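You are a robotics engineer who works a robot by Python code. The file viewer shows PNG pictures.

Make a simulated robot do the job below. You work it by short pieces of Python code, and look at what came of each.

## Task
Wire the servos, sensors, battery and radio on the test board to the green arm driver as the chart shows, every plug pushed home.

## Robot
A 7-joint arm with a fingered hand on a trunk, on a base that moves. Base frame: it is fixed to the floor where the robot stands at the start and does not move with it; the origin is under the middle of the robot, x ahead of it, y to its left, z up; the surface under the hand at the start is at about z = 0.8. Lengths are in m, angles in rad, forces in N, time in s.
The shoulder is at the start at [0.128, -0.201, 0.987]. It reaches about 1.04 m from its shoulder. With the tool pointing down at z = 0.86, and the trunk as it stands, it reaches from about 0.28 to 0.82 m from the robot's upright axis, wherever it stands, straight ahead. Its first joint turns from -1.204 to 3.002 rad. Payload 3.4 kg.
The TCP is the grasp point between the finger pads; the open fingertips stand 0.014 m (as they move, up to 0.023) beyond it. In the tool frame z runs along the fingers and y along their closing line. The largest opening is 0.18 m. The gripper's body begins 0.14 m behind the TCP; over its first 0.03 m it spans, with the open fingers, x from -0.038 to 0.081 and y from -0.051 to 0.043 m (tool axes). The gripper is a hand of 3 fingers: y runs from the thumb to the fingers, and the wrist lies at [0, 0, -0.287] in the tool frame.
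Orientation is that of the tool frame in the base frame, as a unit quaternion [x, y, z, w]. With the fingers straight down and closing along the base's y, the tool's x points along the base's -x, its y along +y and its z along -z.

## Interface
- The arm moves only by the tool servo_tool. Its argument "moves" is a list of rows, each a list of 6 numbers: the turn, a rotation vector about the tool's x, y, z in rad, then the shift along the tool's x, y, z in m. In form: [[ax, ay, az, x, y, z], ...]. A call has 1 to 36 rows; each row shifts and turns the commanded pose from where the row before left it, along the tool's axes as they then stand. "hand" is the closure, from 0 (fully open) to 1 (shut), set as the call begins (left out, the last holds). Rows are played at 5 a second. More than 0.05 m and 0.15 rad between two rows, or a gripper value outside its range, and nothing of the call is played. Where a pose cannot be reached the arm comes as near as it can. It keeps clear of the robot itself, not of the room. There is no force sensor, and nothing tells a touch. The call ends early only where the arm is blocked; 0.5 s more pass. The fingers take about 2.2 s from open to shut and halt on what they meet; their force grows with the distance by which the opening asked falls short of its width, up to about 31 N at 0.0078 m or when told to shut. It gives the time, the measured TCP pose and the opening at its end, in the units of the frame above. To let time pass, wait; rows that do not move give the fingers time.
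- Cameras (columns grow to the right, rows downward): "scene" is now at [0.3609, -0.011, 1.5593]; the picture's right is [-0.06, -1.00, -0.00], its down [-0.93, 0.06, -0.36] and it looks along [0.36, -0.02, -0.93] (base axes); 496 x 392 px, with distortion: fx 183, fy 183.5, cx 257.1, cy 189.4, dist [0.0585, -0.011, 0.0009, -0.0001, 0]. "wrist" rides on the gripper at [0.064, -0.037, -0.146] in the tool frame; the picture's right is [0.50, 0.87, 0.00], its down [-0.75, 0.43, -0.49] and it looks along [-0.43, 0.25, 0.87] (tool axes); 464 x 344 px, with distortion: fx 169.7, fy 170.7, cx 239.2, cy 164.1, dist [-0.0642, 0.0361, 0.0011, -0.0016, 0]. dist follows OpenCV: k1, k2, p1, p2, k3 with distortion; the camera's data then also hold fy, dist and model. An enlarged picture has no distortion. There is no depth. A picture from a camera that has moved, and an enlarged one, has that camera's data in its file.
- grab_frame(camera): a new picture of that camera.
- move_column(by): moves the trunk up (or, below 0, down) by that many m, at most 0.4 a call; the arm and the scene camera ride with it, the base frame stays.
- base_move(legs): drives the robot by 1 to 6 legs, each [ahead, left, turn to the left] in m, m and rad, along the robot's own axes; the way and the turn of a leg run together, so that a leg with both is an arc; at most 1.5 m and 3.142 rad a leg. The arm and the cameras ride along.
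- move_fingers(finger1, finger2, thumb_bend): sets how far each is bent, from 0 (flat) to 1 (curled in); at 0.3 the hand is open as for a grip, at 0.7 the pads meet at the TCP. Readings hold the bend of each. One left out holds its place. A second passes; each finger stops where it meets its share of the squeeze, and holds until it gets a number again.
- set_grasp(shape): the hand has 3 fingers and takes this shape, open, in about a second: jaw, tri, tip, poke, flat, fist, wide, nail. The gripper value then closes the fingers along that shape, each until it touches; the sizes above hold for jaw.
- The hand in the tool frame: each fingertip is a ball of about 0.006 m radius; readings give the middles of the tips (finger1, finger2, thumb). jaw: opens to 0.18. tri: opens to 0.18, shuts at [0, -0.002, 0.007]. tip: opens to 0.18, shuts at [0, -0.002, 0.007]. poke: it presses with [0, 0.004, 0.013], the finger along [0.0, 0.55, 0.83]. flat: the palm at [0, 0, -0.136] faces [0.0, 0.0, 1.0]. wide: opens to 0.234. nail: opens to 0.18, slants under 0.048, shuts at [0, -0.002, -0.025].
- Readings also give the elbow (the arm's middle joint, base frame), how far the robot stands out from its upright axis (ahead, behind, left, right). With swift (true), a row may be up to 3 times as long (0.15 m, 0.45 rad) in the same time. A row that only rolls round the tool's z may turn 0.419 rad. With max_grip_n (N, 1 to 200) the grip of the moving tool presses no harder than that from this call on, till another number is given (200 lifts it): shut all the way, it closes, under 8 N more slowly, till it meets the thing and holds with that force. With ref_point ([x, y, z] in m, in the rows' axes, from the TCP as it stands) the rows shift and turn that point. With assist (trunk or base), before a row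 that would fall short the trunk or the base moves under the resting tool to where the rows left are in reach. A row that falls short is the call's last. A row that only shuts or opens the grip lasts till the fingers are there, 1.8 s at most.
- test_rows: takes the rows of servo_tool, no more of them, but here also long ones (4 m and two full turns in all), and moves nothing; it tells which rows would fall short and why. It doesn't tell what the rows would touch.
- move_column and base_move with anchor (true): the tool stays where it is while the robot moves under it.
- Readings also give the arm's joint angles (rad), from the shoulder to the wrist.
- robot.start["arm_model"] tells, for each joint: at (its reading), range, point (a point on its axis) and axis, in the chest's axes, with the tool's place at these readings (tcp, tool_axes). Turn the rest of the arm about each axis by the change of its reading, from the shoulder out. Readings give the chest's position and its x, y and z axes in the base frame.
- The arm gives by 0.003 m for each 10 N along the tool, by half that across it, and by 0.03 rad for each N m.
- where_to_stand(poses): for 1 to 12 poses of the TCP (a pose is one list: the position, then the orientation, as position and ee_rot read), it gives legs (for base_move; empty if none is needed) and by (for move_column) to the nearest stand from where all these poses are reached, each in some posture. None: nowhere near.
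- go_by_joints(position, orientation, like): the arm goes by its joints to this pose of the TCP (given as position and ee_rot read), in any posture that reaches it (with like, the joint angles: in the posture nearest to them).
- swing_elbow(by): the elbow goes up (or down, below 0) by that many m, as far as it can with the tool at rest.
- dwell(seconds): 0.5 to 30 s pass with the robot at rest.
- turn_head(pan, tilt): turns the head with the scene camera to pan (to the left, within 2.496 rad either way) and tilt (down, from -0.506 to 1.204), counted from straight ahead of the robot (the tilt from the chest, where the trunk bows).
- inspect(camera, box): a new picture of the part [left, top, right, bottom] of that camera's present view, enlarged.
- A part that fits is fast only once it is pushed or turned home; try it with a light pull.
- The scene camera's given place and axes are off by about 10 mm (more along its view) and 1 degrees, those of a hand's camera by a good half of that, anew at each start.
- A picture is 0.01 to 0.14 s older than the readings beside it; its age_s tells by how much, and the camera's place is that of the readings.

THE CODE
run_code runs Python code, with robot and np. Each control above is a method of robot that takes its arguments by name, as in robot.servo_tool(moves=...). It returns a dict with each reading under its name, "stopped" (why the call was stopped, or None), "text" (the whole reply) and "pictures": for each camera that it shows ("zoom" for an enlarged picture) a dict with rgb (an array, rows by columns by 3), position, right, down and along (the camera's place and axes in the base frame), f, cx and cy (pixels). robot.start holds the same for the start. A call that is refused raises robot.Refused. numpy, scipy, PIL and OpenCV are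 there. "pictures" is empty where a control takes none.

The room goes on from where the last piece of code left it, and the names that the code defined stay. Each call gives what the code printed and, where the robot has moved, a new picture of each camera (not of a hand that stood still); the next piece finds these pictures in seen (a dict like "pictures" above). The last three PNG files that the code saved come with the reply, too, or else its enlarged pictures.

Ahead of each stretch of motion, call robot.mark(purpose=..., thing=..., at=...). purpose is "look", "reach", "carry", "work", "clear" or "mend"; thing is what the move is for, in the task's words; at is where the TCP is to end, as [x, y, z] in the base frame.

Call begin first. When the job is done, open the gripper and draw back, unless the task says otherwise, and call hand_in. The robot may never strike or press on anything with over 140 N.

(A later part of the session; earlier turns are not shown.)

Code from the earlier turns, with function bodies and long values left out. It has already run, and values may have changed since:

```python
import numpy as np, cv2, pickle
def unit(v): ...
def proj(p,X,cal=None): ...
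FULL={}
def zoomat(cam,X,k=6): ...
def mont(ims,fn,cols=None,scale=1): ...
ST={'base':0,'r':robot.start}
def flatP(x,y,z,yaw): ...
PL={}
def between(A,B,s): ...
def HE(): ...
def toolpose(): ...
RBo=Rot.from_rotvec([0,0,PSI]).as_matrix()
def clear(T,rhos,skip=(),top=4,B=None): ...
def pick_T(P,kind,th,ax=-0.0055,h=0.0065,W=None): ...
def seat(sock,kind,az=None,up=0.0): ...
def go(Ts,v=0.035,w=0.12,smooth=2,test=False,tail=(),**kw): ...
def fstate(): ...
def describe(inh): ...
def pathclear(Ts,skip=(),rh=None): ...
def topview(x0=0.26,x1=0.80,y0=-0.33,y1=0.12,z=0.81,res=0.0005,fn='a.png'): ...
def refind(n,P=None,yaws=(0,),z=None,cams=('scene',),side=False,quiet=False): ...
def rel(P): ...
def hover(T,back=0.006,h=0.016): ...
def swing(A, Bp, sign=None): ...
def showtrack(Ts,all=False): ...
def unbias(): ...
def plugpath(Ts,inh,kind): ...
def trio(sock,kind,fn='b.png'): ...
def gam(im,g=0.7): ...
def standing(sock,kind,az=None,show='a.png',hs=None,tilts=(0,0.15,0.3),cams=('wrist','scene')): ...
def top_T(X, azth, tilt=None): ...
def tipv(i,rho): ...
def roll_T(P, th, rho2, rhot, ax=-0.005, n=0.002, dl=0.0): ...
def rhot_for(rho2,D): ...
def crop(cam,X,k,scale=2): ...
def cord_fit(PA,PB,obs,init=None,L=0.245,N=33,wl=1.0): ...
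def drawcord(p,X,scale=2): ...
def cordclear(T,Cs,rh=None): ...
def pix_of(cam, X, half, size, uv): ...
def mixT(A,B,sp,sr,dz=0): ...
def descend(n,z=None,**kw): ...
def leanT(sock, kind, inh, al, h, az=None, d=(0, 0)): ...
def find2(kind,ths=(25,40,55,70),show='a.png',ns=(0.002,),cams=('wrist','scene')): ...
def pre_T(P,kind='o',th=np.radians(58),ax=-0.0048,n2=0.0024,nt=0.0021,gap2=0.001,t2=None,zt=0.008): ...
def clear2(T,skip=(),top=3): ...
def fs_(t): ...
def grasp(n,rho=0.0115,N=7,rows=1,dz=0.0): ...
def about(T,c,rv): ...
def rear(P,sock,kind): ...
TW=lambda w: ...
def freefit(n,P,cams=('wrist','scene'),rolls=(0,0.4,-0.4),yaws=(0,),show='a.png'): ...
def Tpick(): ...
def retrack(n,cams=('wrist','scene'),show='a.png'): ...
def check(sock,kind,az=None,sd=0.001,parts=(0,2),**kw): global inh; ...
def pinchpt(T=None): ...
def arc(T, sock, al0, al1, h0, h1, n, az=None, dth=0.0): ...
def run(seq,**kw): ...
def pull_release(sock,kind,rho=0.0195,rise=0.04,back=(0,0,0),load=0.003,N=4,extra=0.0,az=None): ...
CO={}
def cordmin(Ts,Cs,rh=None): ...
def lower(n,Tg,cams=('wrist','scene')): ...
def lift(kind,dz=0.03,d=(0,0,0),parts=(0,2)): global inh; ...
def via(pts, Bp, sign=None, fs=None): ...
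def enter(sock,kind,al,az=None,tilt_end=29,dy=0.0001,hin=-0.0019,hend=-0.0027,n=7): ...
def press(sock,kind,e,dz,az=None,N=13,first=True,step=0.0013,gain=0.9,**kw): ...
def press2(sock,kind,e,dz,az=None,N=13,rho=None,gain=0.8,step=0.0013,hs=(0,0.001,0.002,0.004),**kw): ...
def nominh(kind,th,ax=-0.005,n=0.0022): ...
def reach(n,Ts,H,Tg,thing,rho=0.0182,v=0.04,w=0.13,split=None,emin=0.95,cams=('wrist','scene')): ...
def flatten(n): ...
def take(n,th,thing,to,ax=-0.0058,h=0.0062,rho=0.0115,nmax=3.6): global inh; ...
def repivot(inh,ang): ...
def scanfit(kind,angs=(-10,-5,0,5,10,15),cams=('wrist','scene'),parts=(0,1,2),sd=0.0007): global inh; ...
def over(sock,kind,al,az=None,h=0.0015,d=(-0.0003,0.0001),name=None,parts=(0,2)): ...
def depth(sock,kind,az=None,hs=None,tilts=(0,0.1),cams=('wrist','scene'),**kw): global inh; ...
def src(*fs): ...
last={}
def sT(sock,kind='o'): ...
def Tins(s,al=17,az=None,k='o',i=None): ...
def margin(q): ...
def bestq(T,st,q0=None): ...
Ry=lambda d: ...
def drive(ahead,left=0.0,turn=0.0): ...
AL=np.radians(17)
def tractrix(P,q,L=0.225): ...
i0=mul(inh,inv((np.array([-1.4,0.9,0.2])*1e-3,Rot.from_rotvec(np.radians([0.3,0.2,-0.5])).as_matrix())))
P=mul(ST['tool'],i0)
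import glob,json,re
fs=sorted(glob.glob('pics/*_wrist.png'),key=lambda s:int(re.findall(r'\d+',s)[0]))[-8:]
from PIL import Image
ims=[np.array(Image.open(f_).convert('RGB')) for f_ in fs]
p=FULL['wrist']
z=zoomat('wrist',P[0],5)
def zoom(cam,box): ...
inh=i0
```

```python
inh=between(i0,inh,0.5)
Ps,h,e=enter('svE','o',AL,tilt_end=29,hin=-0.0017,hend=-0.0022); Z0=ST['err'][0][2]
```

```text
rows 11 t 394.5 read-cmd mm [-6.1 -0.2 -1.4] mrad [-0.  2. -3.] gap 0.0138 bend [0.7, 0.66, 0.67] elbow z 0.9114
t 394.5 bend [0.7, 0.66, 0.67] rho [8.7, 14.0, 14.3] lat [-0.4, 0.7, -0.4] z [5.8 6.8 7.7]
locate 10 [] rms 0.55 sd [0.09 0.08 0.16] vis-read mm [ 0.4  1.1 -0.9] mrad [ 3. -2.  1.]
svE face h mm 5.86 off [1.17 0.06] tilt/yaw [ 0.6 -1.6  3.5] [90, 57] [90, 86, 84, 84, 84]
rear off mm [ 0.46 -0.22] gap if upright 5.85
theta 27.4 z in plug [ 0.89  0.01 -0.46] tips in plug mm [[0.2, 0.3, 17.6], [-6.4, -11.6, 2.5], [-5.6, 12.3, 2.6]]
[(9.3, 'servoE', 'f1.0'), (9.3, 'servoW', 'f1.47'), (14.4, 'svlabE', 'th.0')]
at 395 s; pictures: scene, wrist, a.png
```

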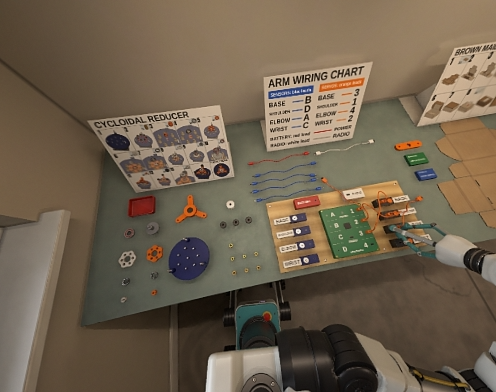

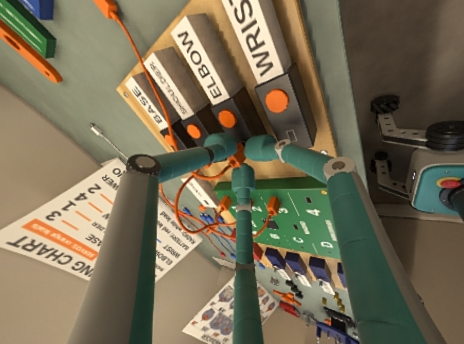

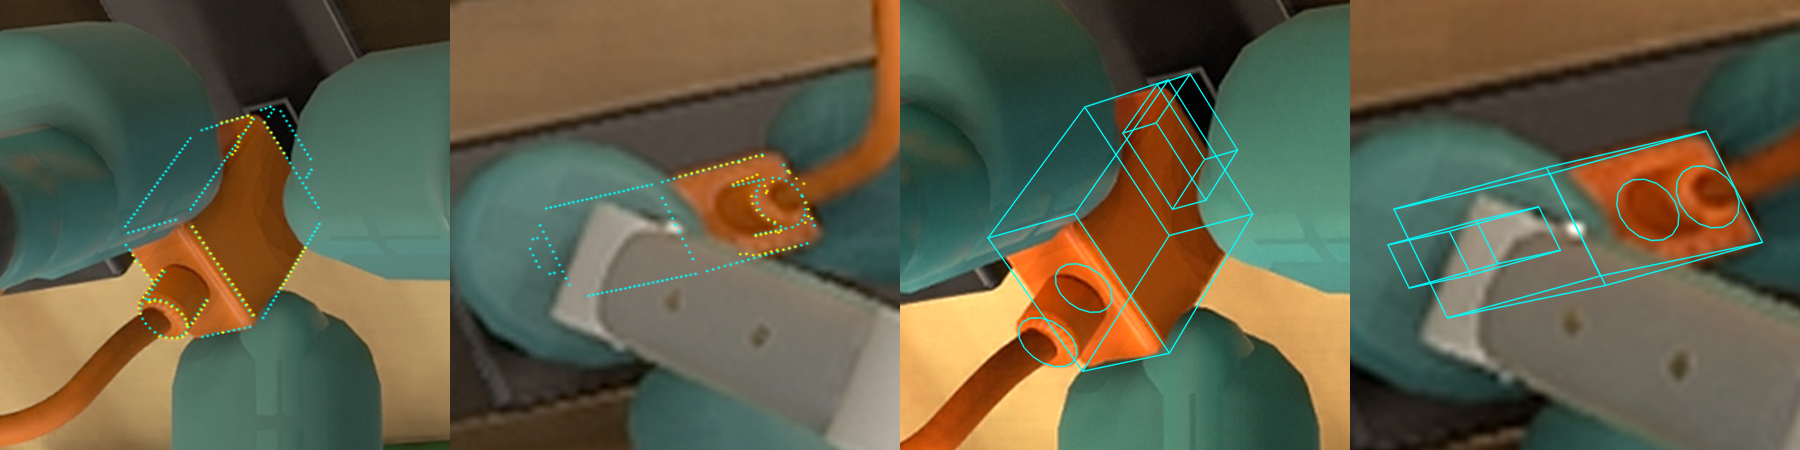

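```python
Ps,h,e=press('svE','o',e,0.0055)
```

```text
rows 7 t 396.5 read-cmd mm [-6.5  0.4  1.7] mrad [ 1. -2. -3.] gap 0.0146 bend [0.73, 0.67, 0.67] elbow z 0.9121
t 396.5 bend [0.73, 0.67, 0.67] rho [-1.5, 13.0, 12.0] lat [-0.5, -0.9, 0.1] z [2.8 5.4 6.4]
arm gave 3.1
locate 11 [] rms 0.55 sd [0.09 0.08 0.15] vis-read mm [ 0.5  0.4 -1.6] mrad [1. 0. 1.]
svE face h mm 4.9 off [ 1.   -0.01] tilt/yaw [-2.  -5.8 -2.1] [46, 57] [61, 61, 57, 51, 50]
rear off mm [-1.47  0.91] gap if upright 4.84
theta 23.6 z in plug [ 0.92 -0.08 -0.39] tips in plug mm [[-5.6, 2.2, 8.8], [-5.5, -10.5, 4.8], [-3.6, 11.5, 2.5]]
[(12.7, 'servoE', 'th.0'), (13.0, 'servoE', 'f1.47'), (13.4, 'svlabE', 'th.0')]
at 397 s; pictures: scene, wrist, a.png
```

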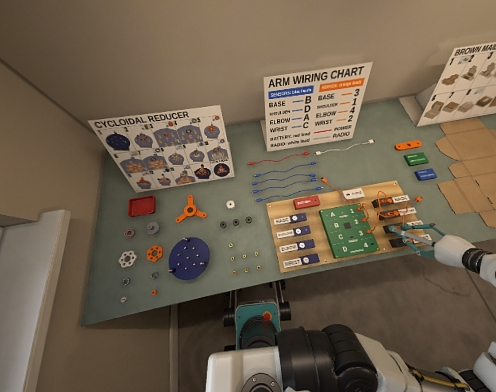

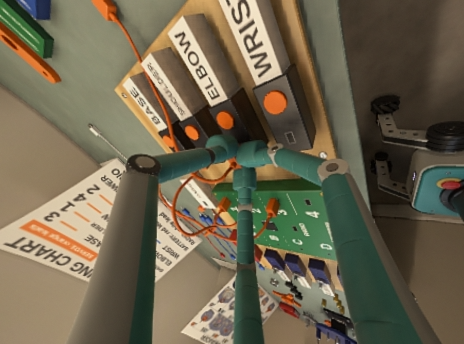

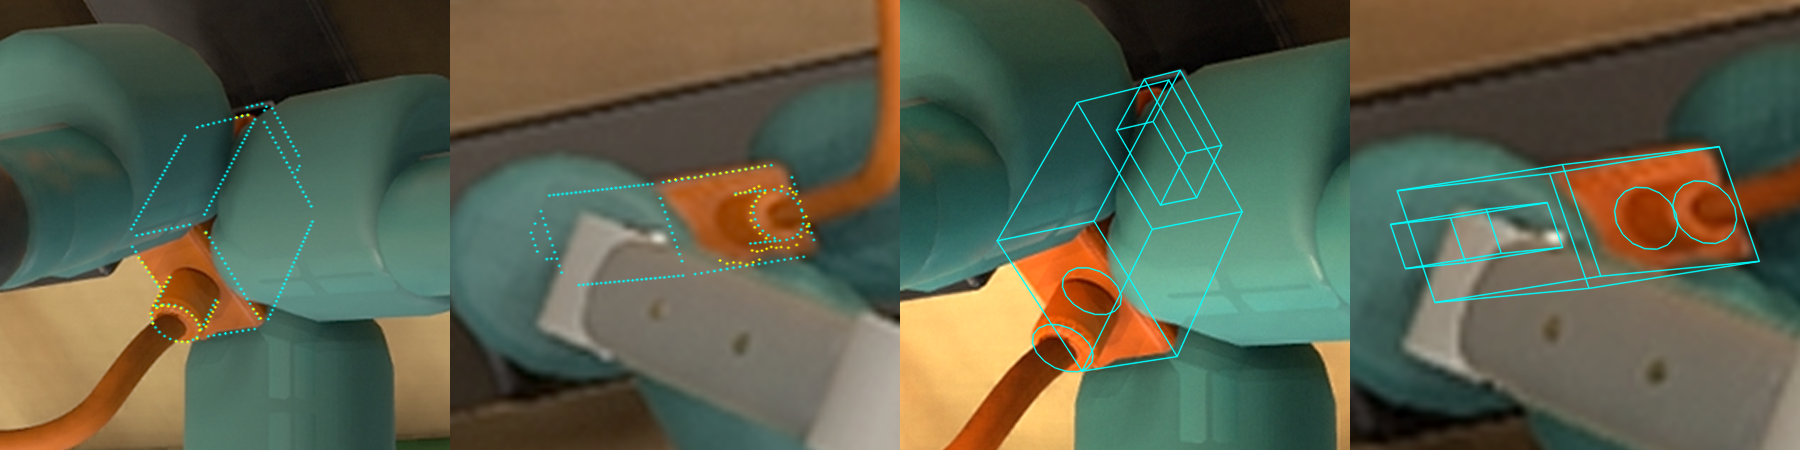

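```python
Ps,h,e=press2('svE','o',e-np.array([0.0004,0,0]),0.0065,rho=0.0097)
```

```text
rows 6 t 398.1 read-cmd mm [-7.1  1.5  3. ] mrad [ 2.  0. -3.] gap 0.0147 bend [0.73, 0.67, 0.66] elbow z 0.9066
t 398.1 bend [0.73, 0.67, 0.66] rho [-3.3, 13.7, 12.0] lat [-0.3, -0.2, 0.1] z [1.9 5.8 6.4]
arm gives 4.4
locate 11 [] rms 0.68 sd [0.09 0.08 0.15] vis-read mm [ 0.5 -0.3 -1.7] mrad [ 0. -1.  2.]
svE face h mm -0.49 off [0.86 0.33] tilt/yaw [-1.3 -0.6 -0.2] [39, 56] [64, 63, 59, 57, 55]
rear off mm [0.66 0.77] gap if upright -0.47
theta 28.6 z in plug [ 0.88 -0.05 -0.48] tips in plug mm [[-6.5, 1.6, 8.2], [-5.1, -11.0, 4.0], [-3.5, 11.4, 3.3]]
[(7.4, 'servoE', 'th.0'), (8.5, 'servoE', 'f2.0'), (8.6, 'servoE', 'f1.47')]
at 398 s; pictures: scene, wrist, a.png
```

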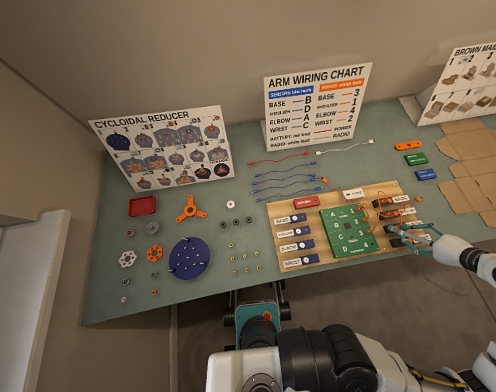

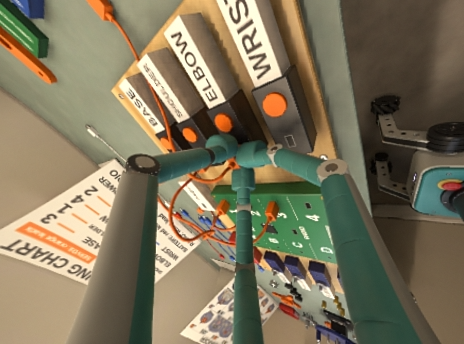

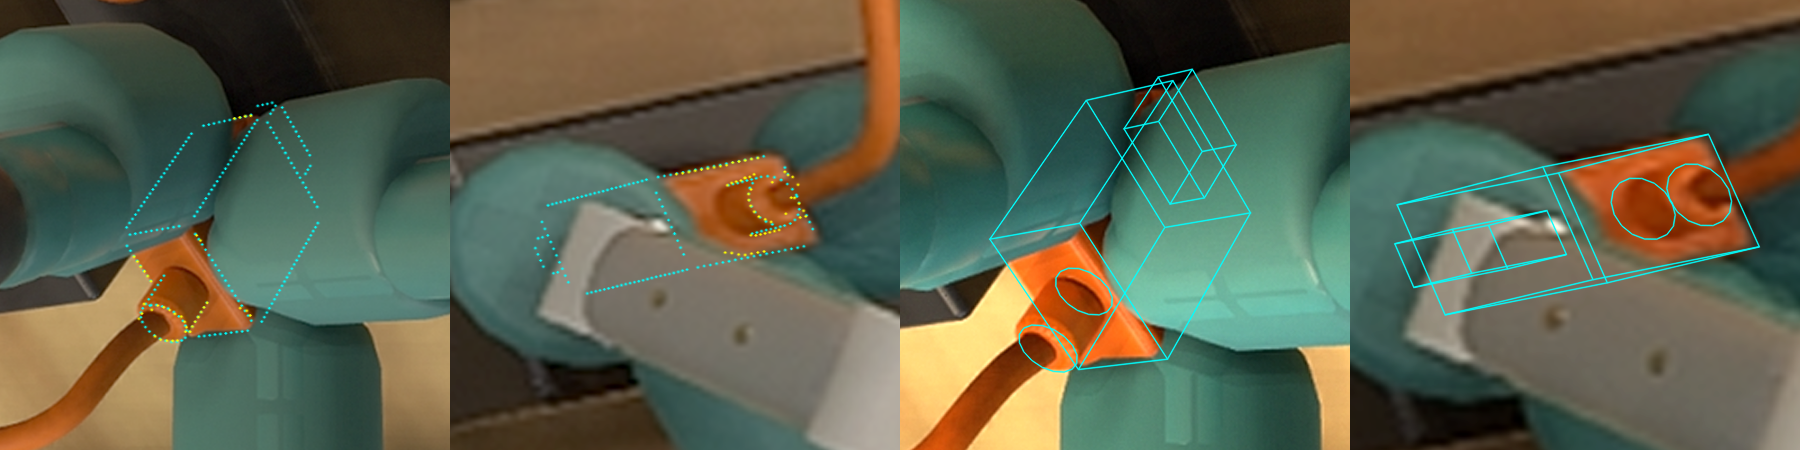

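```python
Ps,h=pull_release('svE','o',rho=0.0195,rise=0.045,back=RBo@[-0.018,0,0],load=0.004,extra=0.0007)
ims=refind('o4R',flatP(0.498,-0.336,0.805,-1.37),yaws=(-0.2,0,0.2)); mont(ims,'b.png'); im=topview(0.26,0.62,-0.48,-0.0,0.805,0.0006,'c.png')
```

```text
rows 1 t 398.5 read-cmd mm [-7.1  1.5  3.5] mrad [ 1. -2. -3.] gap 0.0147 bend [0.73, 0.67, 0.66] elbow z 0.9066
rows 4 t 399.9 read-cmd mm [-6.8 -0.  -0.7] mrad [ 2.  2. -3.] gap 0.0129 bend [0.7, 0.66, 0.67] elbow z 0.9095
t 399.9 bend [0.7, 0.66, 0.67] rho [8.1, 13.9, 13.1] lat [0.2, -1.5, -0.6] z [5.  7.3 7.6]
rows 6 t 402.5 read-cmd mm [-6.6  1.3 -0.7] mrad [ 2.  2. -3.] gap 0.0298 bend [0.64, 0.64, 0.63] elbow z 0.9194
locate 7 [] rms 0.63 sd [0.24 0.2  0.38] vis-read mm [ 0.7 -0.1 -1.4] mrad [2. 2. 1.]
svE seated: face h mm 0.5 off [-0.17  0.12] tilt/yaw [ 1.  -0.1  1.6] [172] scores [(120, np.float64(0.5)), (120, np.float64(0.5)), (118, np.float64(0.5))]
svE seated: face h mm -0.08 off [0.18 0.3 ] tilt/yaw [0.7 0.3 1.6] [173, 127] scores [(219, np.float64(-0.1)), (218, np.float64(-0.1)), (218, np.float64(-0.1))]
o4R [ 0.4959 -0.3314  0.8044] -1.227 [161] 147 0.54
at 402 s; pictures: scene, wrist, a.png, b.png, c.png
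```

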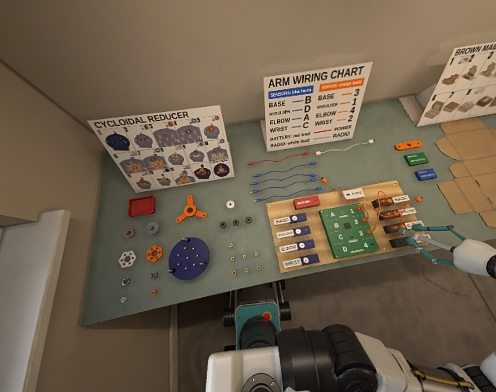

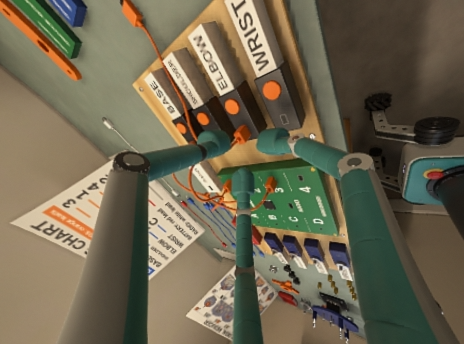

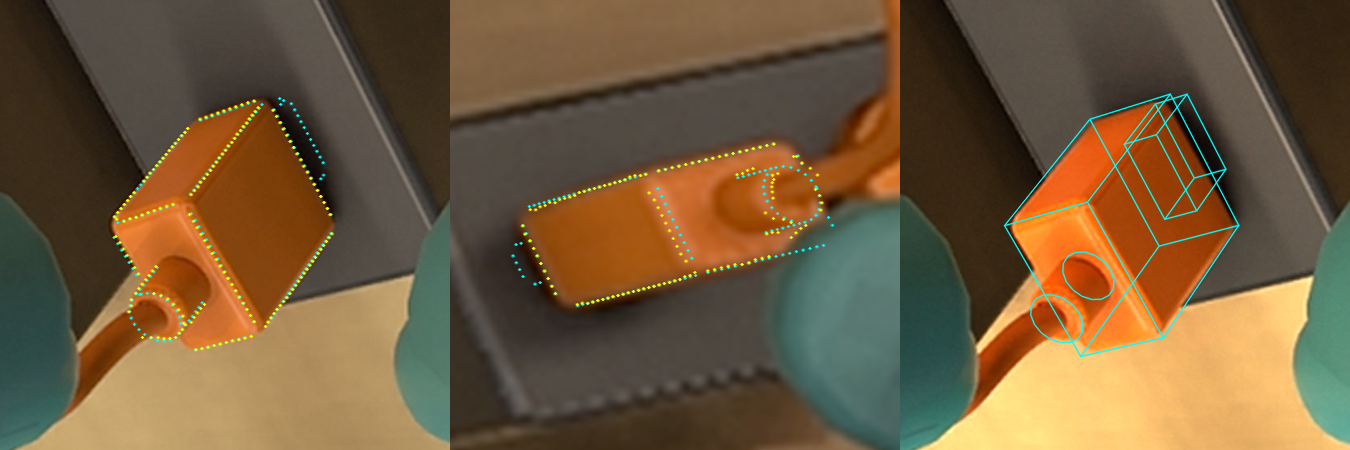

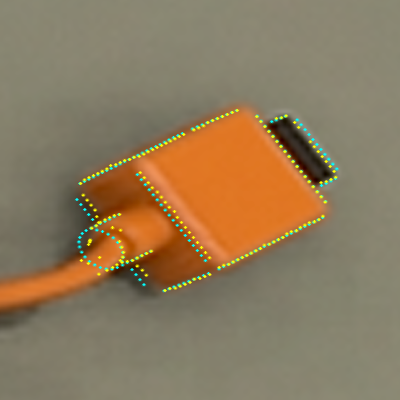

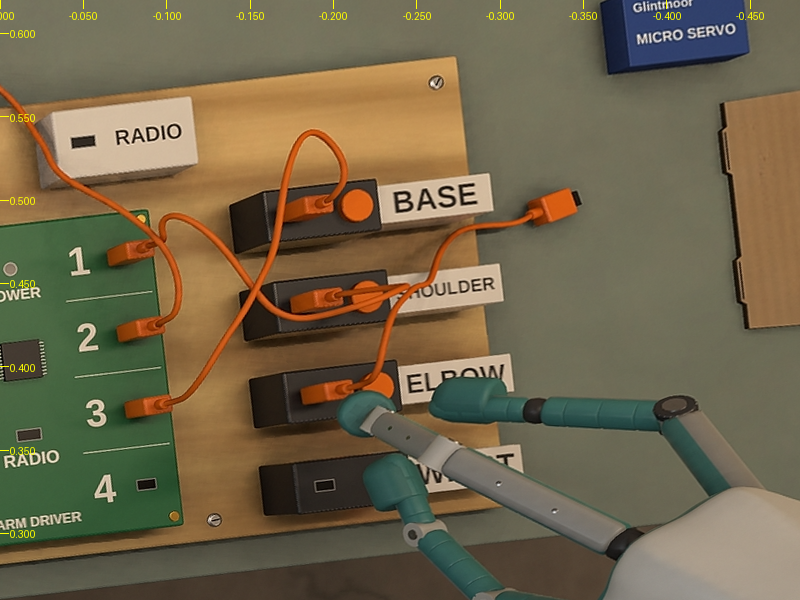

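```python
def tv(pts,z=0.805): return (FULL['scene'],[proj(FULL['scene'],np.array([x,y,z])) for x,y in pts])
CO['o4']=cord_fit(seat('svE','o'),PL['o4R'],[tv([(0.39,-0.222),(0.425,-0.234),(0.448,-0.25),(0.475,-0.266),(0.484,-0.29)]),(FULL['wrist'],[(178,98),(168,78),(158,57),(147,38)])],init=[[0.41,-0.18,0.89],[0.45,-0.22,0.86],[0.475,-0.27,0.82]])
print(CO['o4'][::4].round(3)); mont([drawcord(FULL['wrist'],CO['o4'],2)],'a.png')
TH=np.radians(52); Tg=pick_T(PL['o4R'],'o',TH,ax=-0.0058,h=0.0068); H=hover(Tg,0.002,0.011); print(clear(Tg,[0.0182]*3),cordclear(Tg,list(CO.values()),[0.0182]*3))
A=ST['tool']; f,an,ro=swing(A,H); print(np.degrees([an,ro]))
Ts=[(A[0]+[0.0,-0.05,0.015],f(0.1)),(np.array([0.40,-0.29,0.92]),f(0.45)),(np.array([0.465,-0.325,0.89]),f(0.82)),(H[0]+[-0.003,0.003,0.03],f(0.99)),H]
print(pathclear(Ts,rh=[0.0182]*3),cordmin(Ts,list(CO.values()),[0.0182]*3)); print(go(Ts,v=0.035,w=0.13,test=True)); showtrack(Ts,True)
```

```text
[[ 0.379 -0.161  0.868]
 [ 0.396 -0.166  0.887]
 [ 0.42  -0.179  0.88 ]
 [ 0.437 -0.199  0.867]
 [ 0.451 -0.219  0.851]
 [ 0.466 -0.239  0.836]
 [ 0.476 -0.263  0.824]
 [ 0.485 -0.29   0.814]
 [ 0.49  -0.316  0.805]]
[(-0.5, 'table', 'f2.0'), (2.3, 'o4R', 'th.0'), (2.4, 'svlabB', 'th.21'), (4.5, 'svlabS', 'f2.28')] (np.float64(11.7), 'f2.1', np.float64(127.75))
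[  42.2666 -110.5499]
(((2.4, 'svlabB', 'th.20'), 32), 33) (14.1, 'f2.0', 26)
every row is in reach
[-0.63  1.17  1.77  1.78 -1.54  1.87  0.54] 0.0 elbow [-0.036 -0.191  0.928] wrist [ 0.219 -0.219  1.176]
[-0.6   1.32  1.69  1.68 -1.83  1.85 -0.17] 0.0 elbow [ 0.013 -0.204  0.955] wrist [ 0.291 -0.224  1.177]
[-0.54  1.46  1.44  1.66 -2.1   1.76 -0.75] 0.0 elbow [ 0.064 -0.209  0.98 ] wrist [ 0.388 -0.189  1.131]
[-0.52  1.54  1.26  1.68 -2.19  1.71 -0.93] 0.0 elbow [ 0.088 -0.209  0.992] wrist [ 0.43  -0.158  1.085]
[-0.51  1.53  1.18  1.69 -2.21  1.65 -0.91] 0.0 elbow [ 0.086 -0.209  0.987] wrist [ 0.434 -0.159  1.054]
max ik err mm 0.0
at 402 s; pictures: scene, wrist, a.png
```

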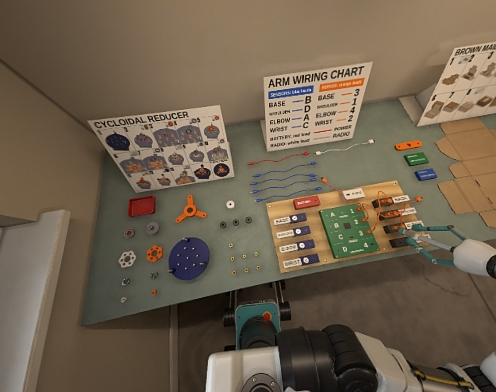

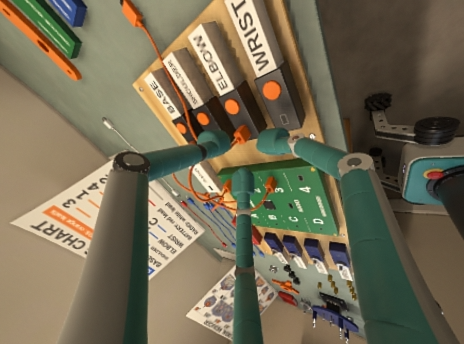

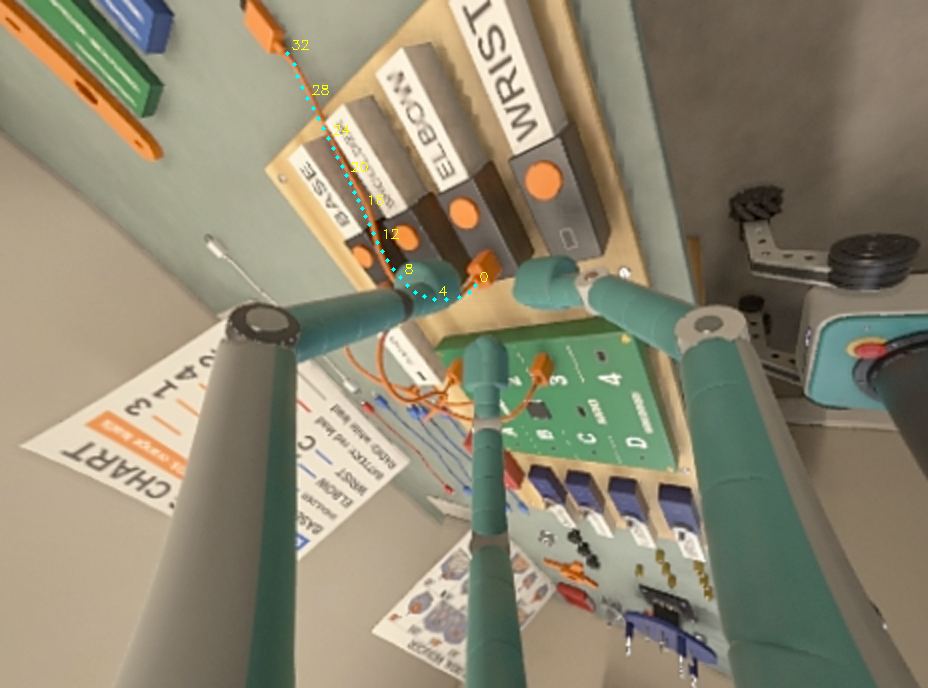

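```python
TH=np.radians(54); Tg=pick_T(PL['o4R'],'o',TH,ax=-0.0058,h=0.0068); H=hover(Tg,0.001,0.011); print(clear(Tg,[0.0182]*3))
A=ST['tool']; f,an,ro=swing(A,H)
Ts=[(A[0]+[0.0,-0.05,0.015],f(0.1)),(np.array([0.40,-0.29,0.92]),f(0.45)),(np.array([0.467,-0.33,0.89]),f(0.82)),(H[0]+[-0.001,-0.002,0.03],f(0.99)),H]
print(pathclear(Ts,rh=[0.0182]*3),cordmin(Ts,list(CO.values()),[0.0182]*3)); t_=go(Ts,v=0.035,w=0.13,test=True); print(t_)
if t_.startswith('every'): reach('o4R',Ts,H,Tg,'orange ELBOW lead, second plug',rho=0.0182,v=0.035,split=10,emin=0.9)
```

```text
[(-0.5, 'table', 'f2.0'), (2.3, 'o4R', 'th.0'), (3.1, 'svlabB', 'th.22'), (6.4, 'svlabS', 'f2.28')]
(((4.3, 'svlabB', 'th.20'), 32), 33) (14.5, 'f2.0', 26)
every row is in reach
rows 10 t 405.0 read-cmd mm [-6.2  0.5 -2. ] mrad [-4.  5.  2.] gap 0.0272 bend [0.64, 0.64, 0.64] elbow z 0.9766
elbow [0.0253, -0.2051, 0.9766]
rows 9 t 407.5 read-cmd mm [-6.3  0.  -0.7] mrad [-2.  4. -0.] gap 0.0272 bend [0.64, 0.64, 0.64] elbow z 0.9977
locate 0 ['svlS', 'svlE', 'o4R'] rms 0.36 sd [0.43 0.59 0.41] vis-read mm [ 0.4  0.2 -2.1] mrad [3. 0. 2.]
tool-aim mm [-0.01 -0.97 -0.68] mrad [4. 5. 7.]
t 407.5 bend [0.64, 0.64, 0.64] rho [19.0, 19.8, 19.3] lat [0.7, 0.8, -0.2] z [7.3 6.8 6.8]
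o4R moved [0.3 0.5 1.3] yaw -1.224 pitch -5.6 roll -0.7 [169, 12] 123
tips in plug mm [[13.6, -1.8, 27.6], [-8.9, -17.7, 8.3], [-8.4, 15.6, 9.1]]
at 407 s; pictures: scene, wrist, a.png
```

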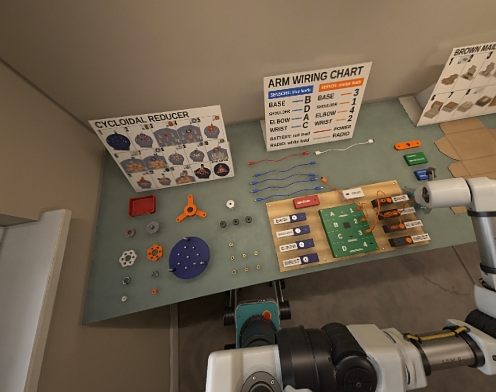

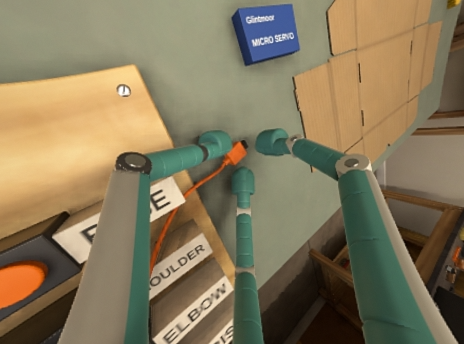

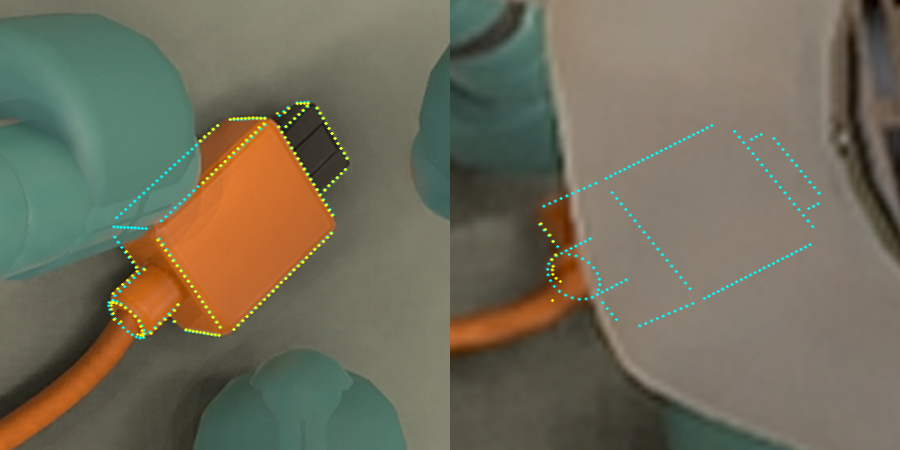

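```python
inh=nominh('o',54); ok=take('o4R',TH,'orange ELBOW lead, second plug','d4',ax=-0.0055,h=0.0065); print(ok)
```

```text
rows 4 t 408.6 read-cmd mm [-5.6  0.1  0.3] mrad [-6.  1.  4.] gap 0.0273 bend [0.64, 0.64, 0.64] elbow z 0.9978
locate 0 ['svlS', 'svlE', 'o4R'] rms 0.64 sd [0.4  0.6  0.42] vis-read mm [ 0.3  0.4 -1.6] mrad [5. 3. 5.]
tool-aim mm [0.61 0.27 1.51] mrad [-2.  0.  6.]
t 408.6 bend [0.64, 0.64, 0.64] rho [19.0, 19.8, 19.3] lat [0.7, 0.8, -0.2] z [7.3 6.8 6.8]
o4R moved [0.1 0.  0.3] yaw -1.231 pitch -5.8 roll -0.7 [207, 0] 142
tips in plug mm [[14.2, -0.1, 19.6], [-7.9, -16.2, 0.1], [-7.8, 17.1, 0.9]]
tips over table [23.6  6.7  7.1]
rows 1 t 409.4 read-cmd mm [-7.2  1.  -2.1] mrad [-4.  1.  6.] gap 0.0164 bend [0.7, 0.67, 0.66] elbow z 0.9978
t 409.4 bend [0.7, 0.67, 0.66] rho [6.5, 13.3, 13.2] lat [0.2, -3.6, -0.6] z [3.4 6.7 5.6]
locate 0 ['svlS', 'svlE'] rms 0.15 sd [0.61 0.54 1.01] vis-read mm [ 1.4 -1.2 -0.3] mrad [-0.  2. -2.]
pinch dist 24.7 tips h [17.9  9.3  8.1]
inh [84, 18] scores [(54, np.float64(3.7)), (53, np.float64(3.7)), (51, np.float64(2.9)), (36, np.float64(0.9)), (35, np.float64(1.0)), (34, np.float64(1.2))] moved mm [ 3.9 -1.7 -1.7] deg [-2.6 -3.   7. ]
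theta 51.0 z in plug [ 0.63 -0.03 -0.78] tips in plug mm [[-0.1, 0.6, 14.4], [-7.2, -11.2, 4.9], [-7.9, 13.5, 4.8]]
lowest mm -2.3
rows 6 t 411.2 read-cmd mm [-6.7 -0.2 -2.2] mrad [-2.  2.  2.] gap 0.016 bend [0.7, 0.67, 0.66] elbow z 0.9999
t 411.2 bend [0.7, 0.67, 0.66] rho [7.4, 14.1, 14.0] lat [-0.2, -0.4, -0.3] z [4.5 6.7 6.7]
locate 1 ['svlS', 'svlE', 'svlW'] rms 0.17 sd [0.32 0.59 0.49] vis-read mm [ 0.7 -0.2 -0.6] mrad [ 1.  0. -1.]
inh [98, 0] scores [(52, np.float64(0.2)), (49, np.float64(-0.4)), (48, np.float64(-0.4)), (48, np.float64(-0.3)), (48, np.float64(-0.4)), (47, np.float64(-0.2))] moved mm [-0.4  0.1 -0.4] deg [ 1.8 -0.3 -2.7]
pinch 24.4 theta 51.2 z in plug [ 0.63 -0.03 -0.78] tips in plug mm [[1.7, 1.3, 14.6], [-8.7, -10.4, 3.8], [-7.5, 13.9, 3.9]]
True
at 411 s; pictures: scene, wrist, a.png
```

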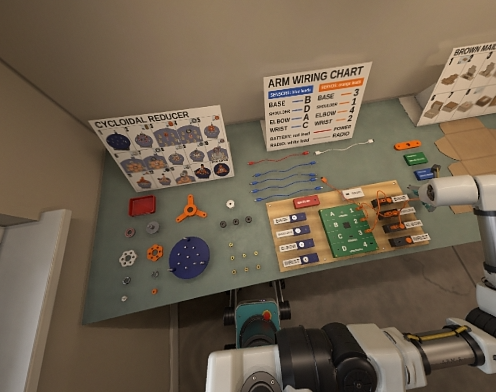

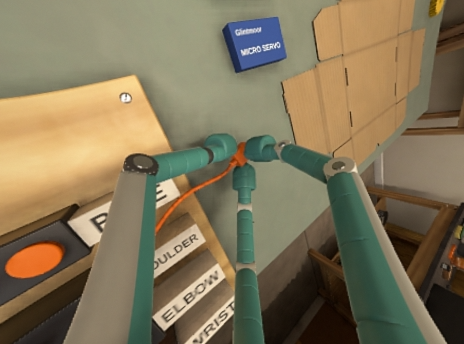

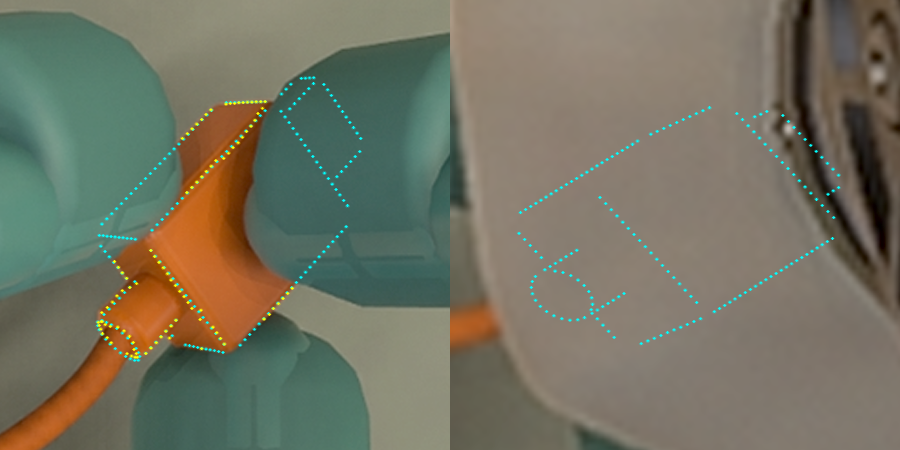

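```python
def symm(inh,l0=0.0002):
    tp=np.array(ST['r']['fingertips']); v=unit(inh[0]-HE()[0]); l=inh[1][:,1]; d=(((tp[1]+tp[2])/2-inh[0])@l-l0)/(v@l); return inh[0]+v*d,inh[1]
inh=symm(inh); describe(inh); CO.pop('o4',None)
AL=np.radians(17); Bp=leanT('d4','o',inh,AL,0.007)
Ts=via([(0.47,-0.315,0.875),(0.40,-0.275,0.90),(0.33,-0.215,0.91),(0.305,-0.14,0.90),(0.322,-0.08,0.878)],Bp,fs=[0.05,0.3,0.68,0.95,1.0])
print(pathclear(Ts),cordmin(Ts,list(CO.values())),plugpath(Ts,inh,'o')); t_=go(Ts,v=0.028,w=0.12,test=True); print(t_); showtrack(Ts,True)
```

```text
theta 51.2 z in plug [ 0.63 -0.03 -0.78] tips in plug mm [[3.2, -0.2, 11.3], [-7.2, -12.0, 0.5], [-6.0, 12.4, 0.7]]
swing, roll [ 43. 118.]
(((13.6, 'driver', 'f1.47'), 42), 43) (31.6, 'f2.0', 35) (0.0064, 'driver', 22, 23)
every row is in reach
[-0.59  1.5   1.43  1.72 -2.14  1.79 -0.9 ] 0.0 elbow [ 0.075 -0.212  0.99 ] wrist [ 0.404 -0.159  1.121]
[-0.45  1.31  1.54  1.87 -1.99  1.92 -0.49] 0.0 elbow [ 0.02  -0.206  0.943] wrist [ 0.301 -0.164  1.159]
[-0.55  1.1   1.78  1.95 -1.65  1.92  0.23] 0.0 elbow [-0.051 -0.184  0.906] wrist [ 0.189 -0.178  1.17 ]
[-0.61  0.95  1.82  2.08 -1.4   1.81  0.83] 0.0 elbow [-0.1   -0.158  0.886] wrist [ 0.141 -0.157  1.149]
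[-0.62  0.93  1.74  2.24 -1.38  1.7   1.07] 0.0 elbow [-0.104 -0.155  0.882] wrist [ 0.154 -0.107  1.124]
[-0.61  0.92  1.67  2.28 -1.42  1.65  1.09] 0.0 elbow [-0.105 -0.153  0.877] wrist [ 0.165 -0.096  1.103]
max ik err mm 0.0
at 411 s; pictures: scene, wrist
```

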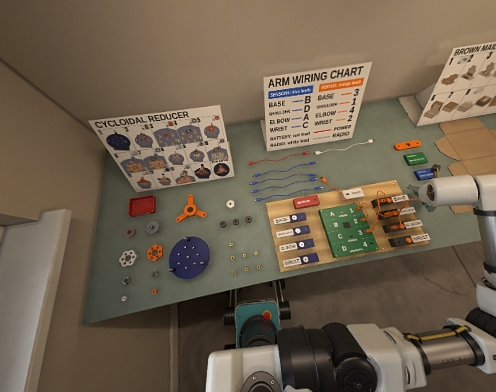

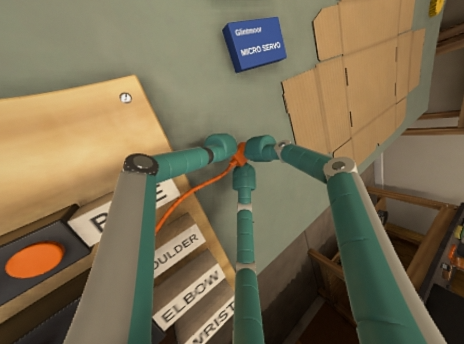

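```python
go(Ts,v=0.028,w=0.12); fstate(); e=check('d4','o',sd=0.0015); trio('d4','o'); im=topview(0.26,0.58,-0.32,0.05,0.84,0.0005,'c.png')
```

```text
rows 24 t 416.5 read-cmd mm [-6.4 -0.2 -1.6] mrad [-2.  5.  5.] gap 0.0136 bend [0.7, 0.67, 0.67] elbow z 0.891
t 416.5 bend [0.7, 0.67, 0.67] rho [7.4, 14.1, 13.8] lat [-0.2, -0.4, -0.3] z [4.5 6.7 7.8]
locate 10 [] rms 0.54 sd [0.12 0.11 0.12] vis-read mm [-0.5  0.5 -1.5] mrad [ 3. -3. -0.]
inh [92, 61] scores [(98, np.float64(1.0)), (98, np.float64(1.0)), (97, np.float64(1.1)), (97, np.float64(1.1)), (97, np.float64(1.0)), (97, np.float64(1.0))] moved mm [ 0.5 -0.4 -0.8] deg [-1.3  2.6 -4.8]
pinch 24.2 theta 48.6 z in plug [ 0.66  0.05 -0.75] tips in plug mm [[2.1, 0.0, 12.2], [-6.8, -12.2, 0.7], [-6.8, 12.0, 0.7]]
rear off mm [7.21 0.3 ] gap if upright 12.61
d4 tip off mm [0.51 2.57] tip h 5.74 face h 12.49 tilt/yaw deg [ 5.  14.5  0.7]
at 417 s; pictures: scene, wrist, a.png, b.png, c.png
```

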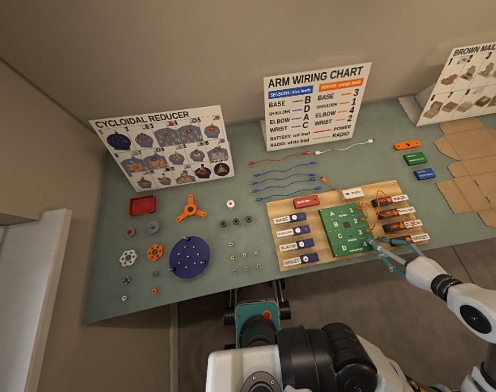

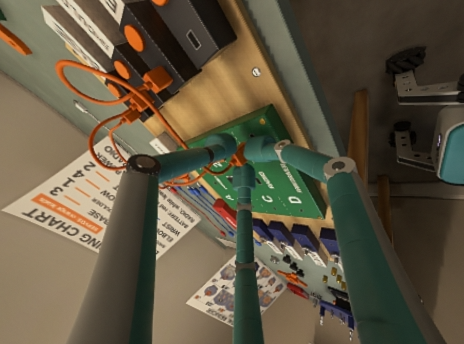

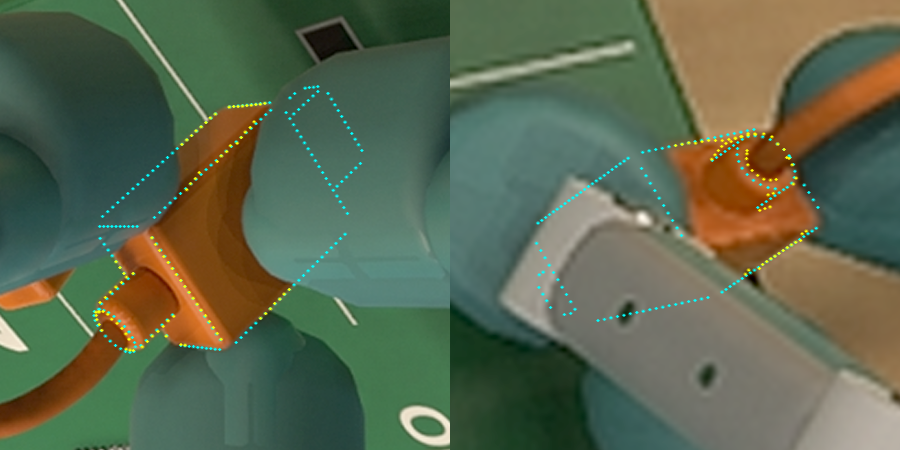

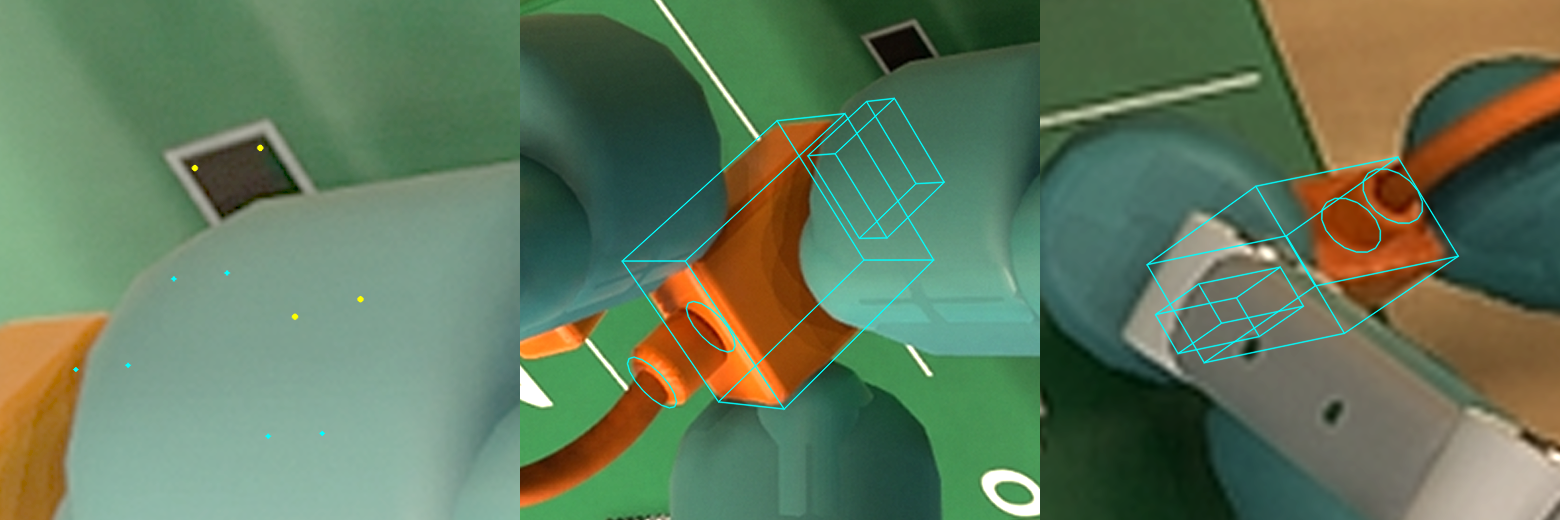

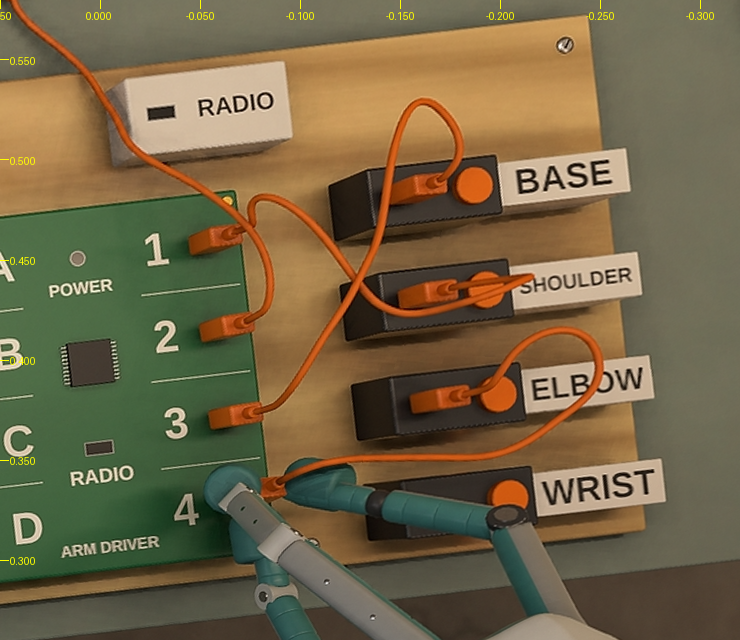

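```python
e=over('d4','o',AL,name='driver socket 4')
```

```text
rows 5 t 418.1 read-cmd mm [-6.7 -0.1 -1.2] mrad [ 1. -1.  2.] gap 0.0157 bend [0.7, 0.66, 0.66] elbow z 0.9028
t 418.1 bend [0.7, 0.66, 0.66] rho [7.4, 14.8, 14.0] lat [-0.2, 0.4, 0.4] z [4.5 6.7 7.1]
locate 9 [] rms 0.44 sd [0.11 0.12 0.13] vis-read mm [ 0.4  0.6 -1.6] mrad [-3. -0.  2.]
inh [94, 62] scores [(96, np.float64(-0.2)), (94, np.float64(0.1)), (94, np.float64(-0.2)), (93, np.float64(-0.2)), (93, np.float64(-0.2)), (93, np.float64(-0.2))] moved mm [-0.4 -0.1  0. ] deg [-0.4  0.3 -0.4]
pinch 25.0 theta 48.3 z in plug [ 0.66  0.05 -0.75] tips in plug mm [[2.4, 0.1, 12.2], [-7.1, -12.4, -0.1], [-6.6, 12.5, 1.6]]
rear off mm [8.15 0.29] gap if upright 9.19
d4 tip off mm [0.55 0.38] tip h 2.12 face h 8.83 tilt/yaw deg [ 0.2 16.5  0.2]
[(11.8, 'driver', 'f1.47'), (19.2, 'driver', 'f2.0'), (19.4, 'driver', 'th.0')]
at 418 s; pictures: scene, wrist, a.png, b.png
```

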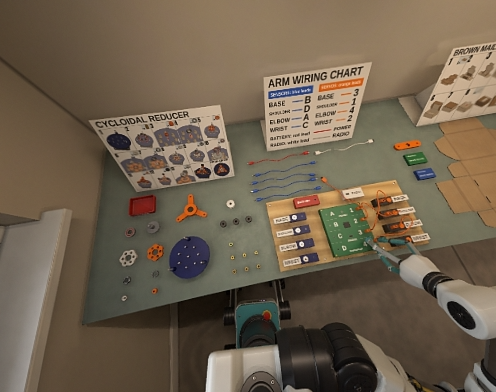

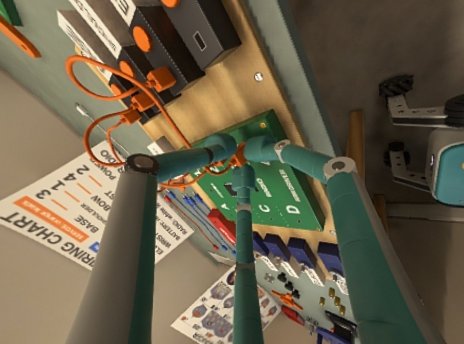

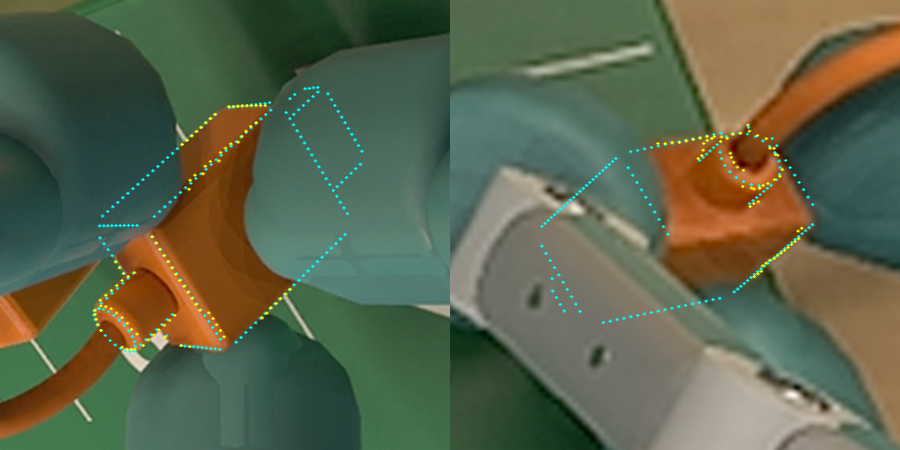

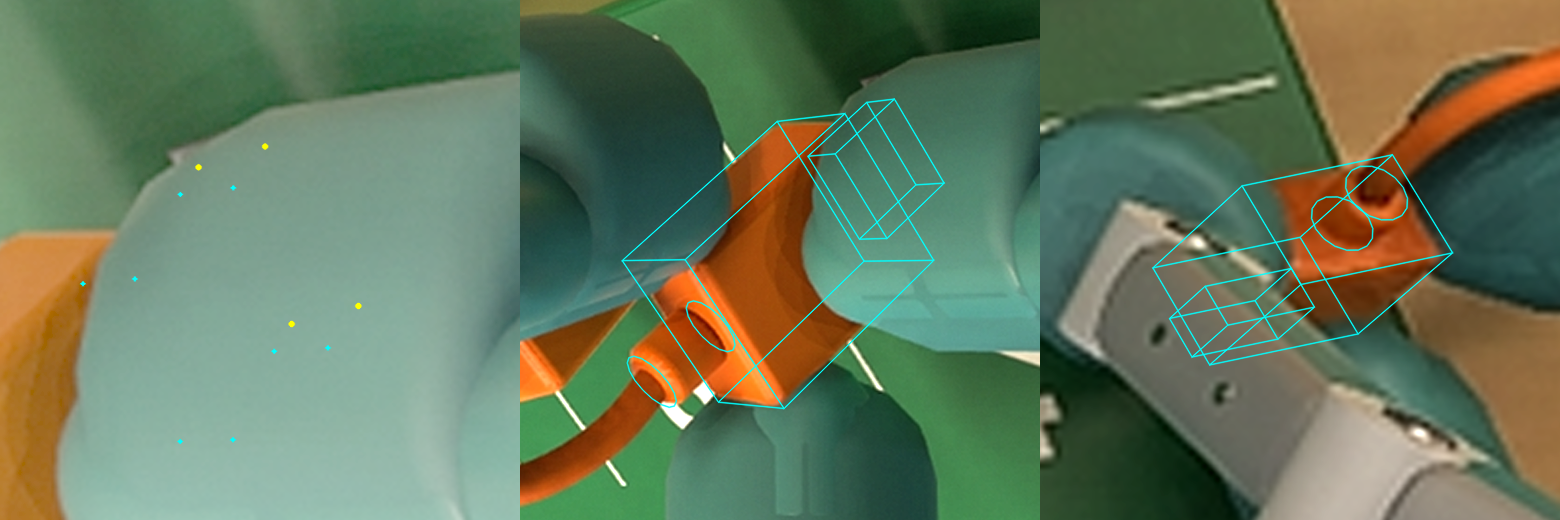

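```python
Ps,h,e=enter('d4','o',AL,tilt_end=30,hin=-0.0018,hend=-0.0023); Z0=ST['err'][0][2]
```

```text
rows 11 t 420.4 read-cmd mm [-5.1  1.1 -1.6] mrad [-1.  2. -0.] gap 0.016 bend [0.7, 0.66, 0.66] elbow z 0.9056
t 420.4 bend [0.7, 0.66, 0.66] rho [7.4, 14.8, 14.0] lat [-0.2, 0.4, 0.4] z [4.5 6.7 7.1]
locate 9 [] rms 0.49 sd [0.12 0.13 0.13] vis-read mm [-0.6  0.7 -0.8] mrad [-1. -2.  1.]
d4 face h mm 5.83 off [1.18 0.34] tilt/yaw [-2.1 -1.8 -4.1] [84, 69] [106, 101, 101, 101, 100]
rear off mm [0.41 1.32] gap if upright 5.84
theta 28.1 z in plug [ 0.88 -0.01 -0.47] tips in plug mm [[-1.7, 0.9, 15.1], [-6.8, -12.4, 1.1], [-6.0, 12.6, 1.2]]
[(9.8, 'driver', 'f1.47'), (16.1, 'driver', 'f2.0'), (16.5, 'driver', 'th.0')]
at 420 s; pictures: scene, wrist, a.png
```

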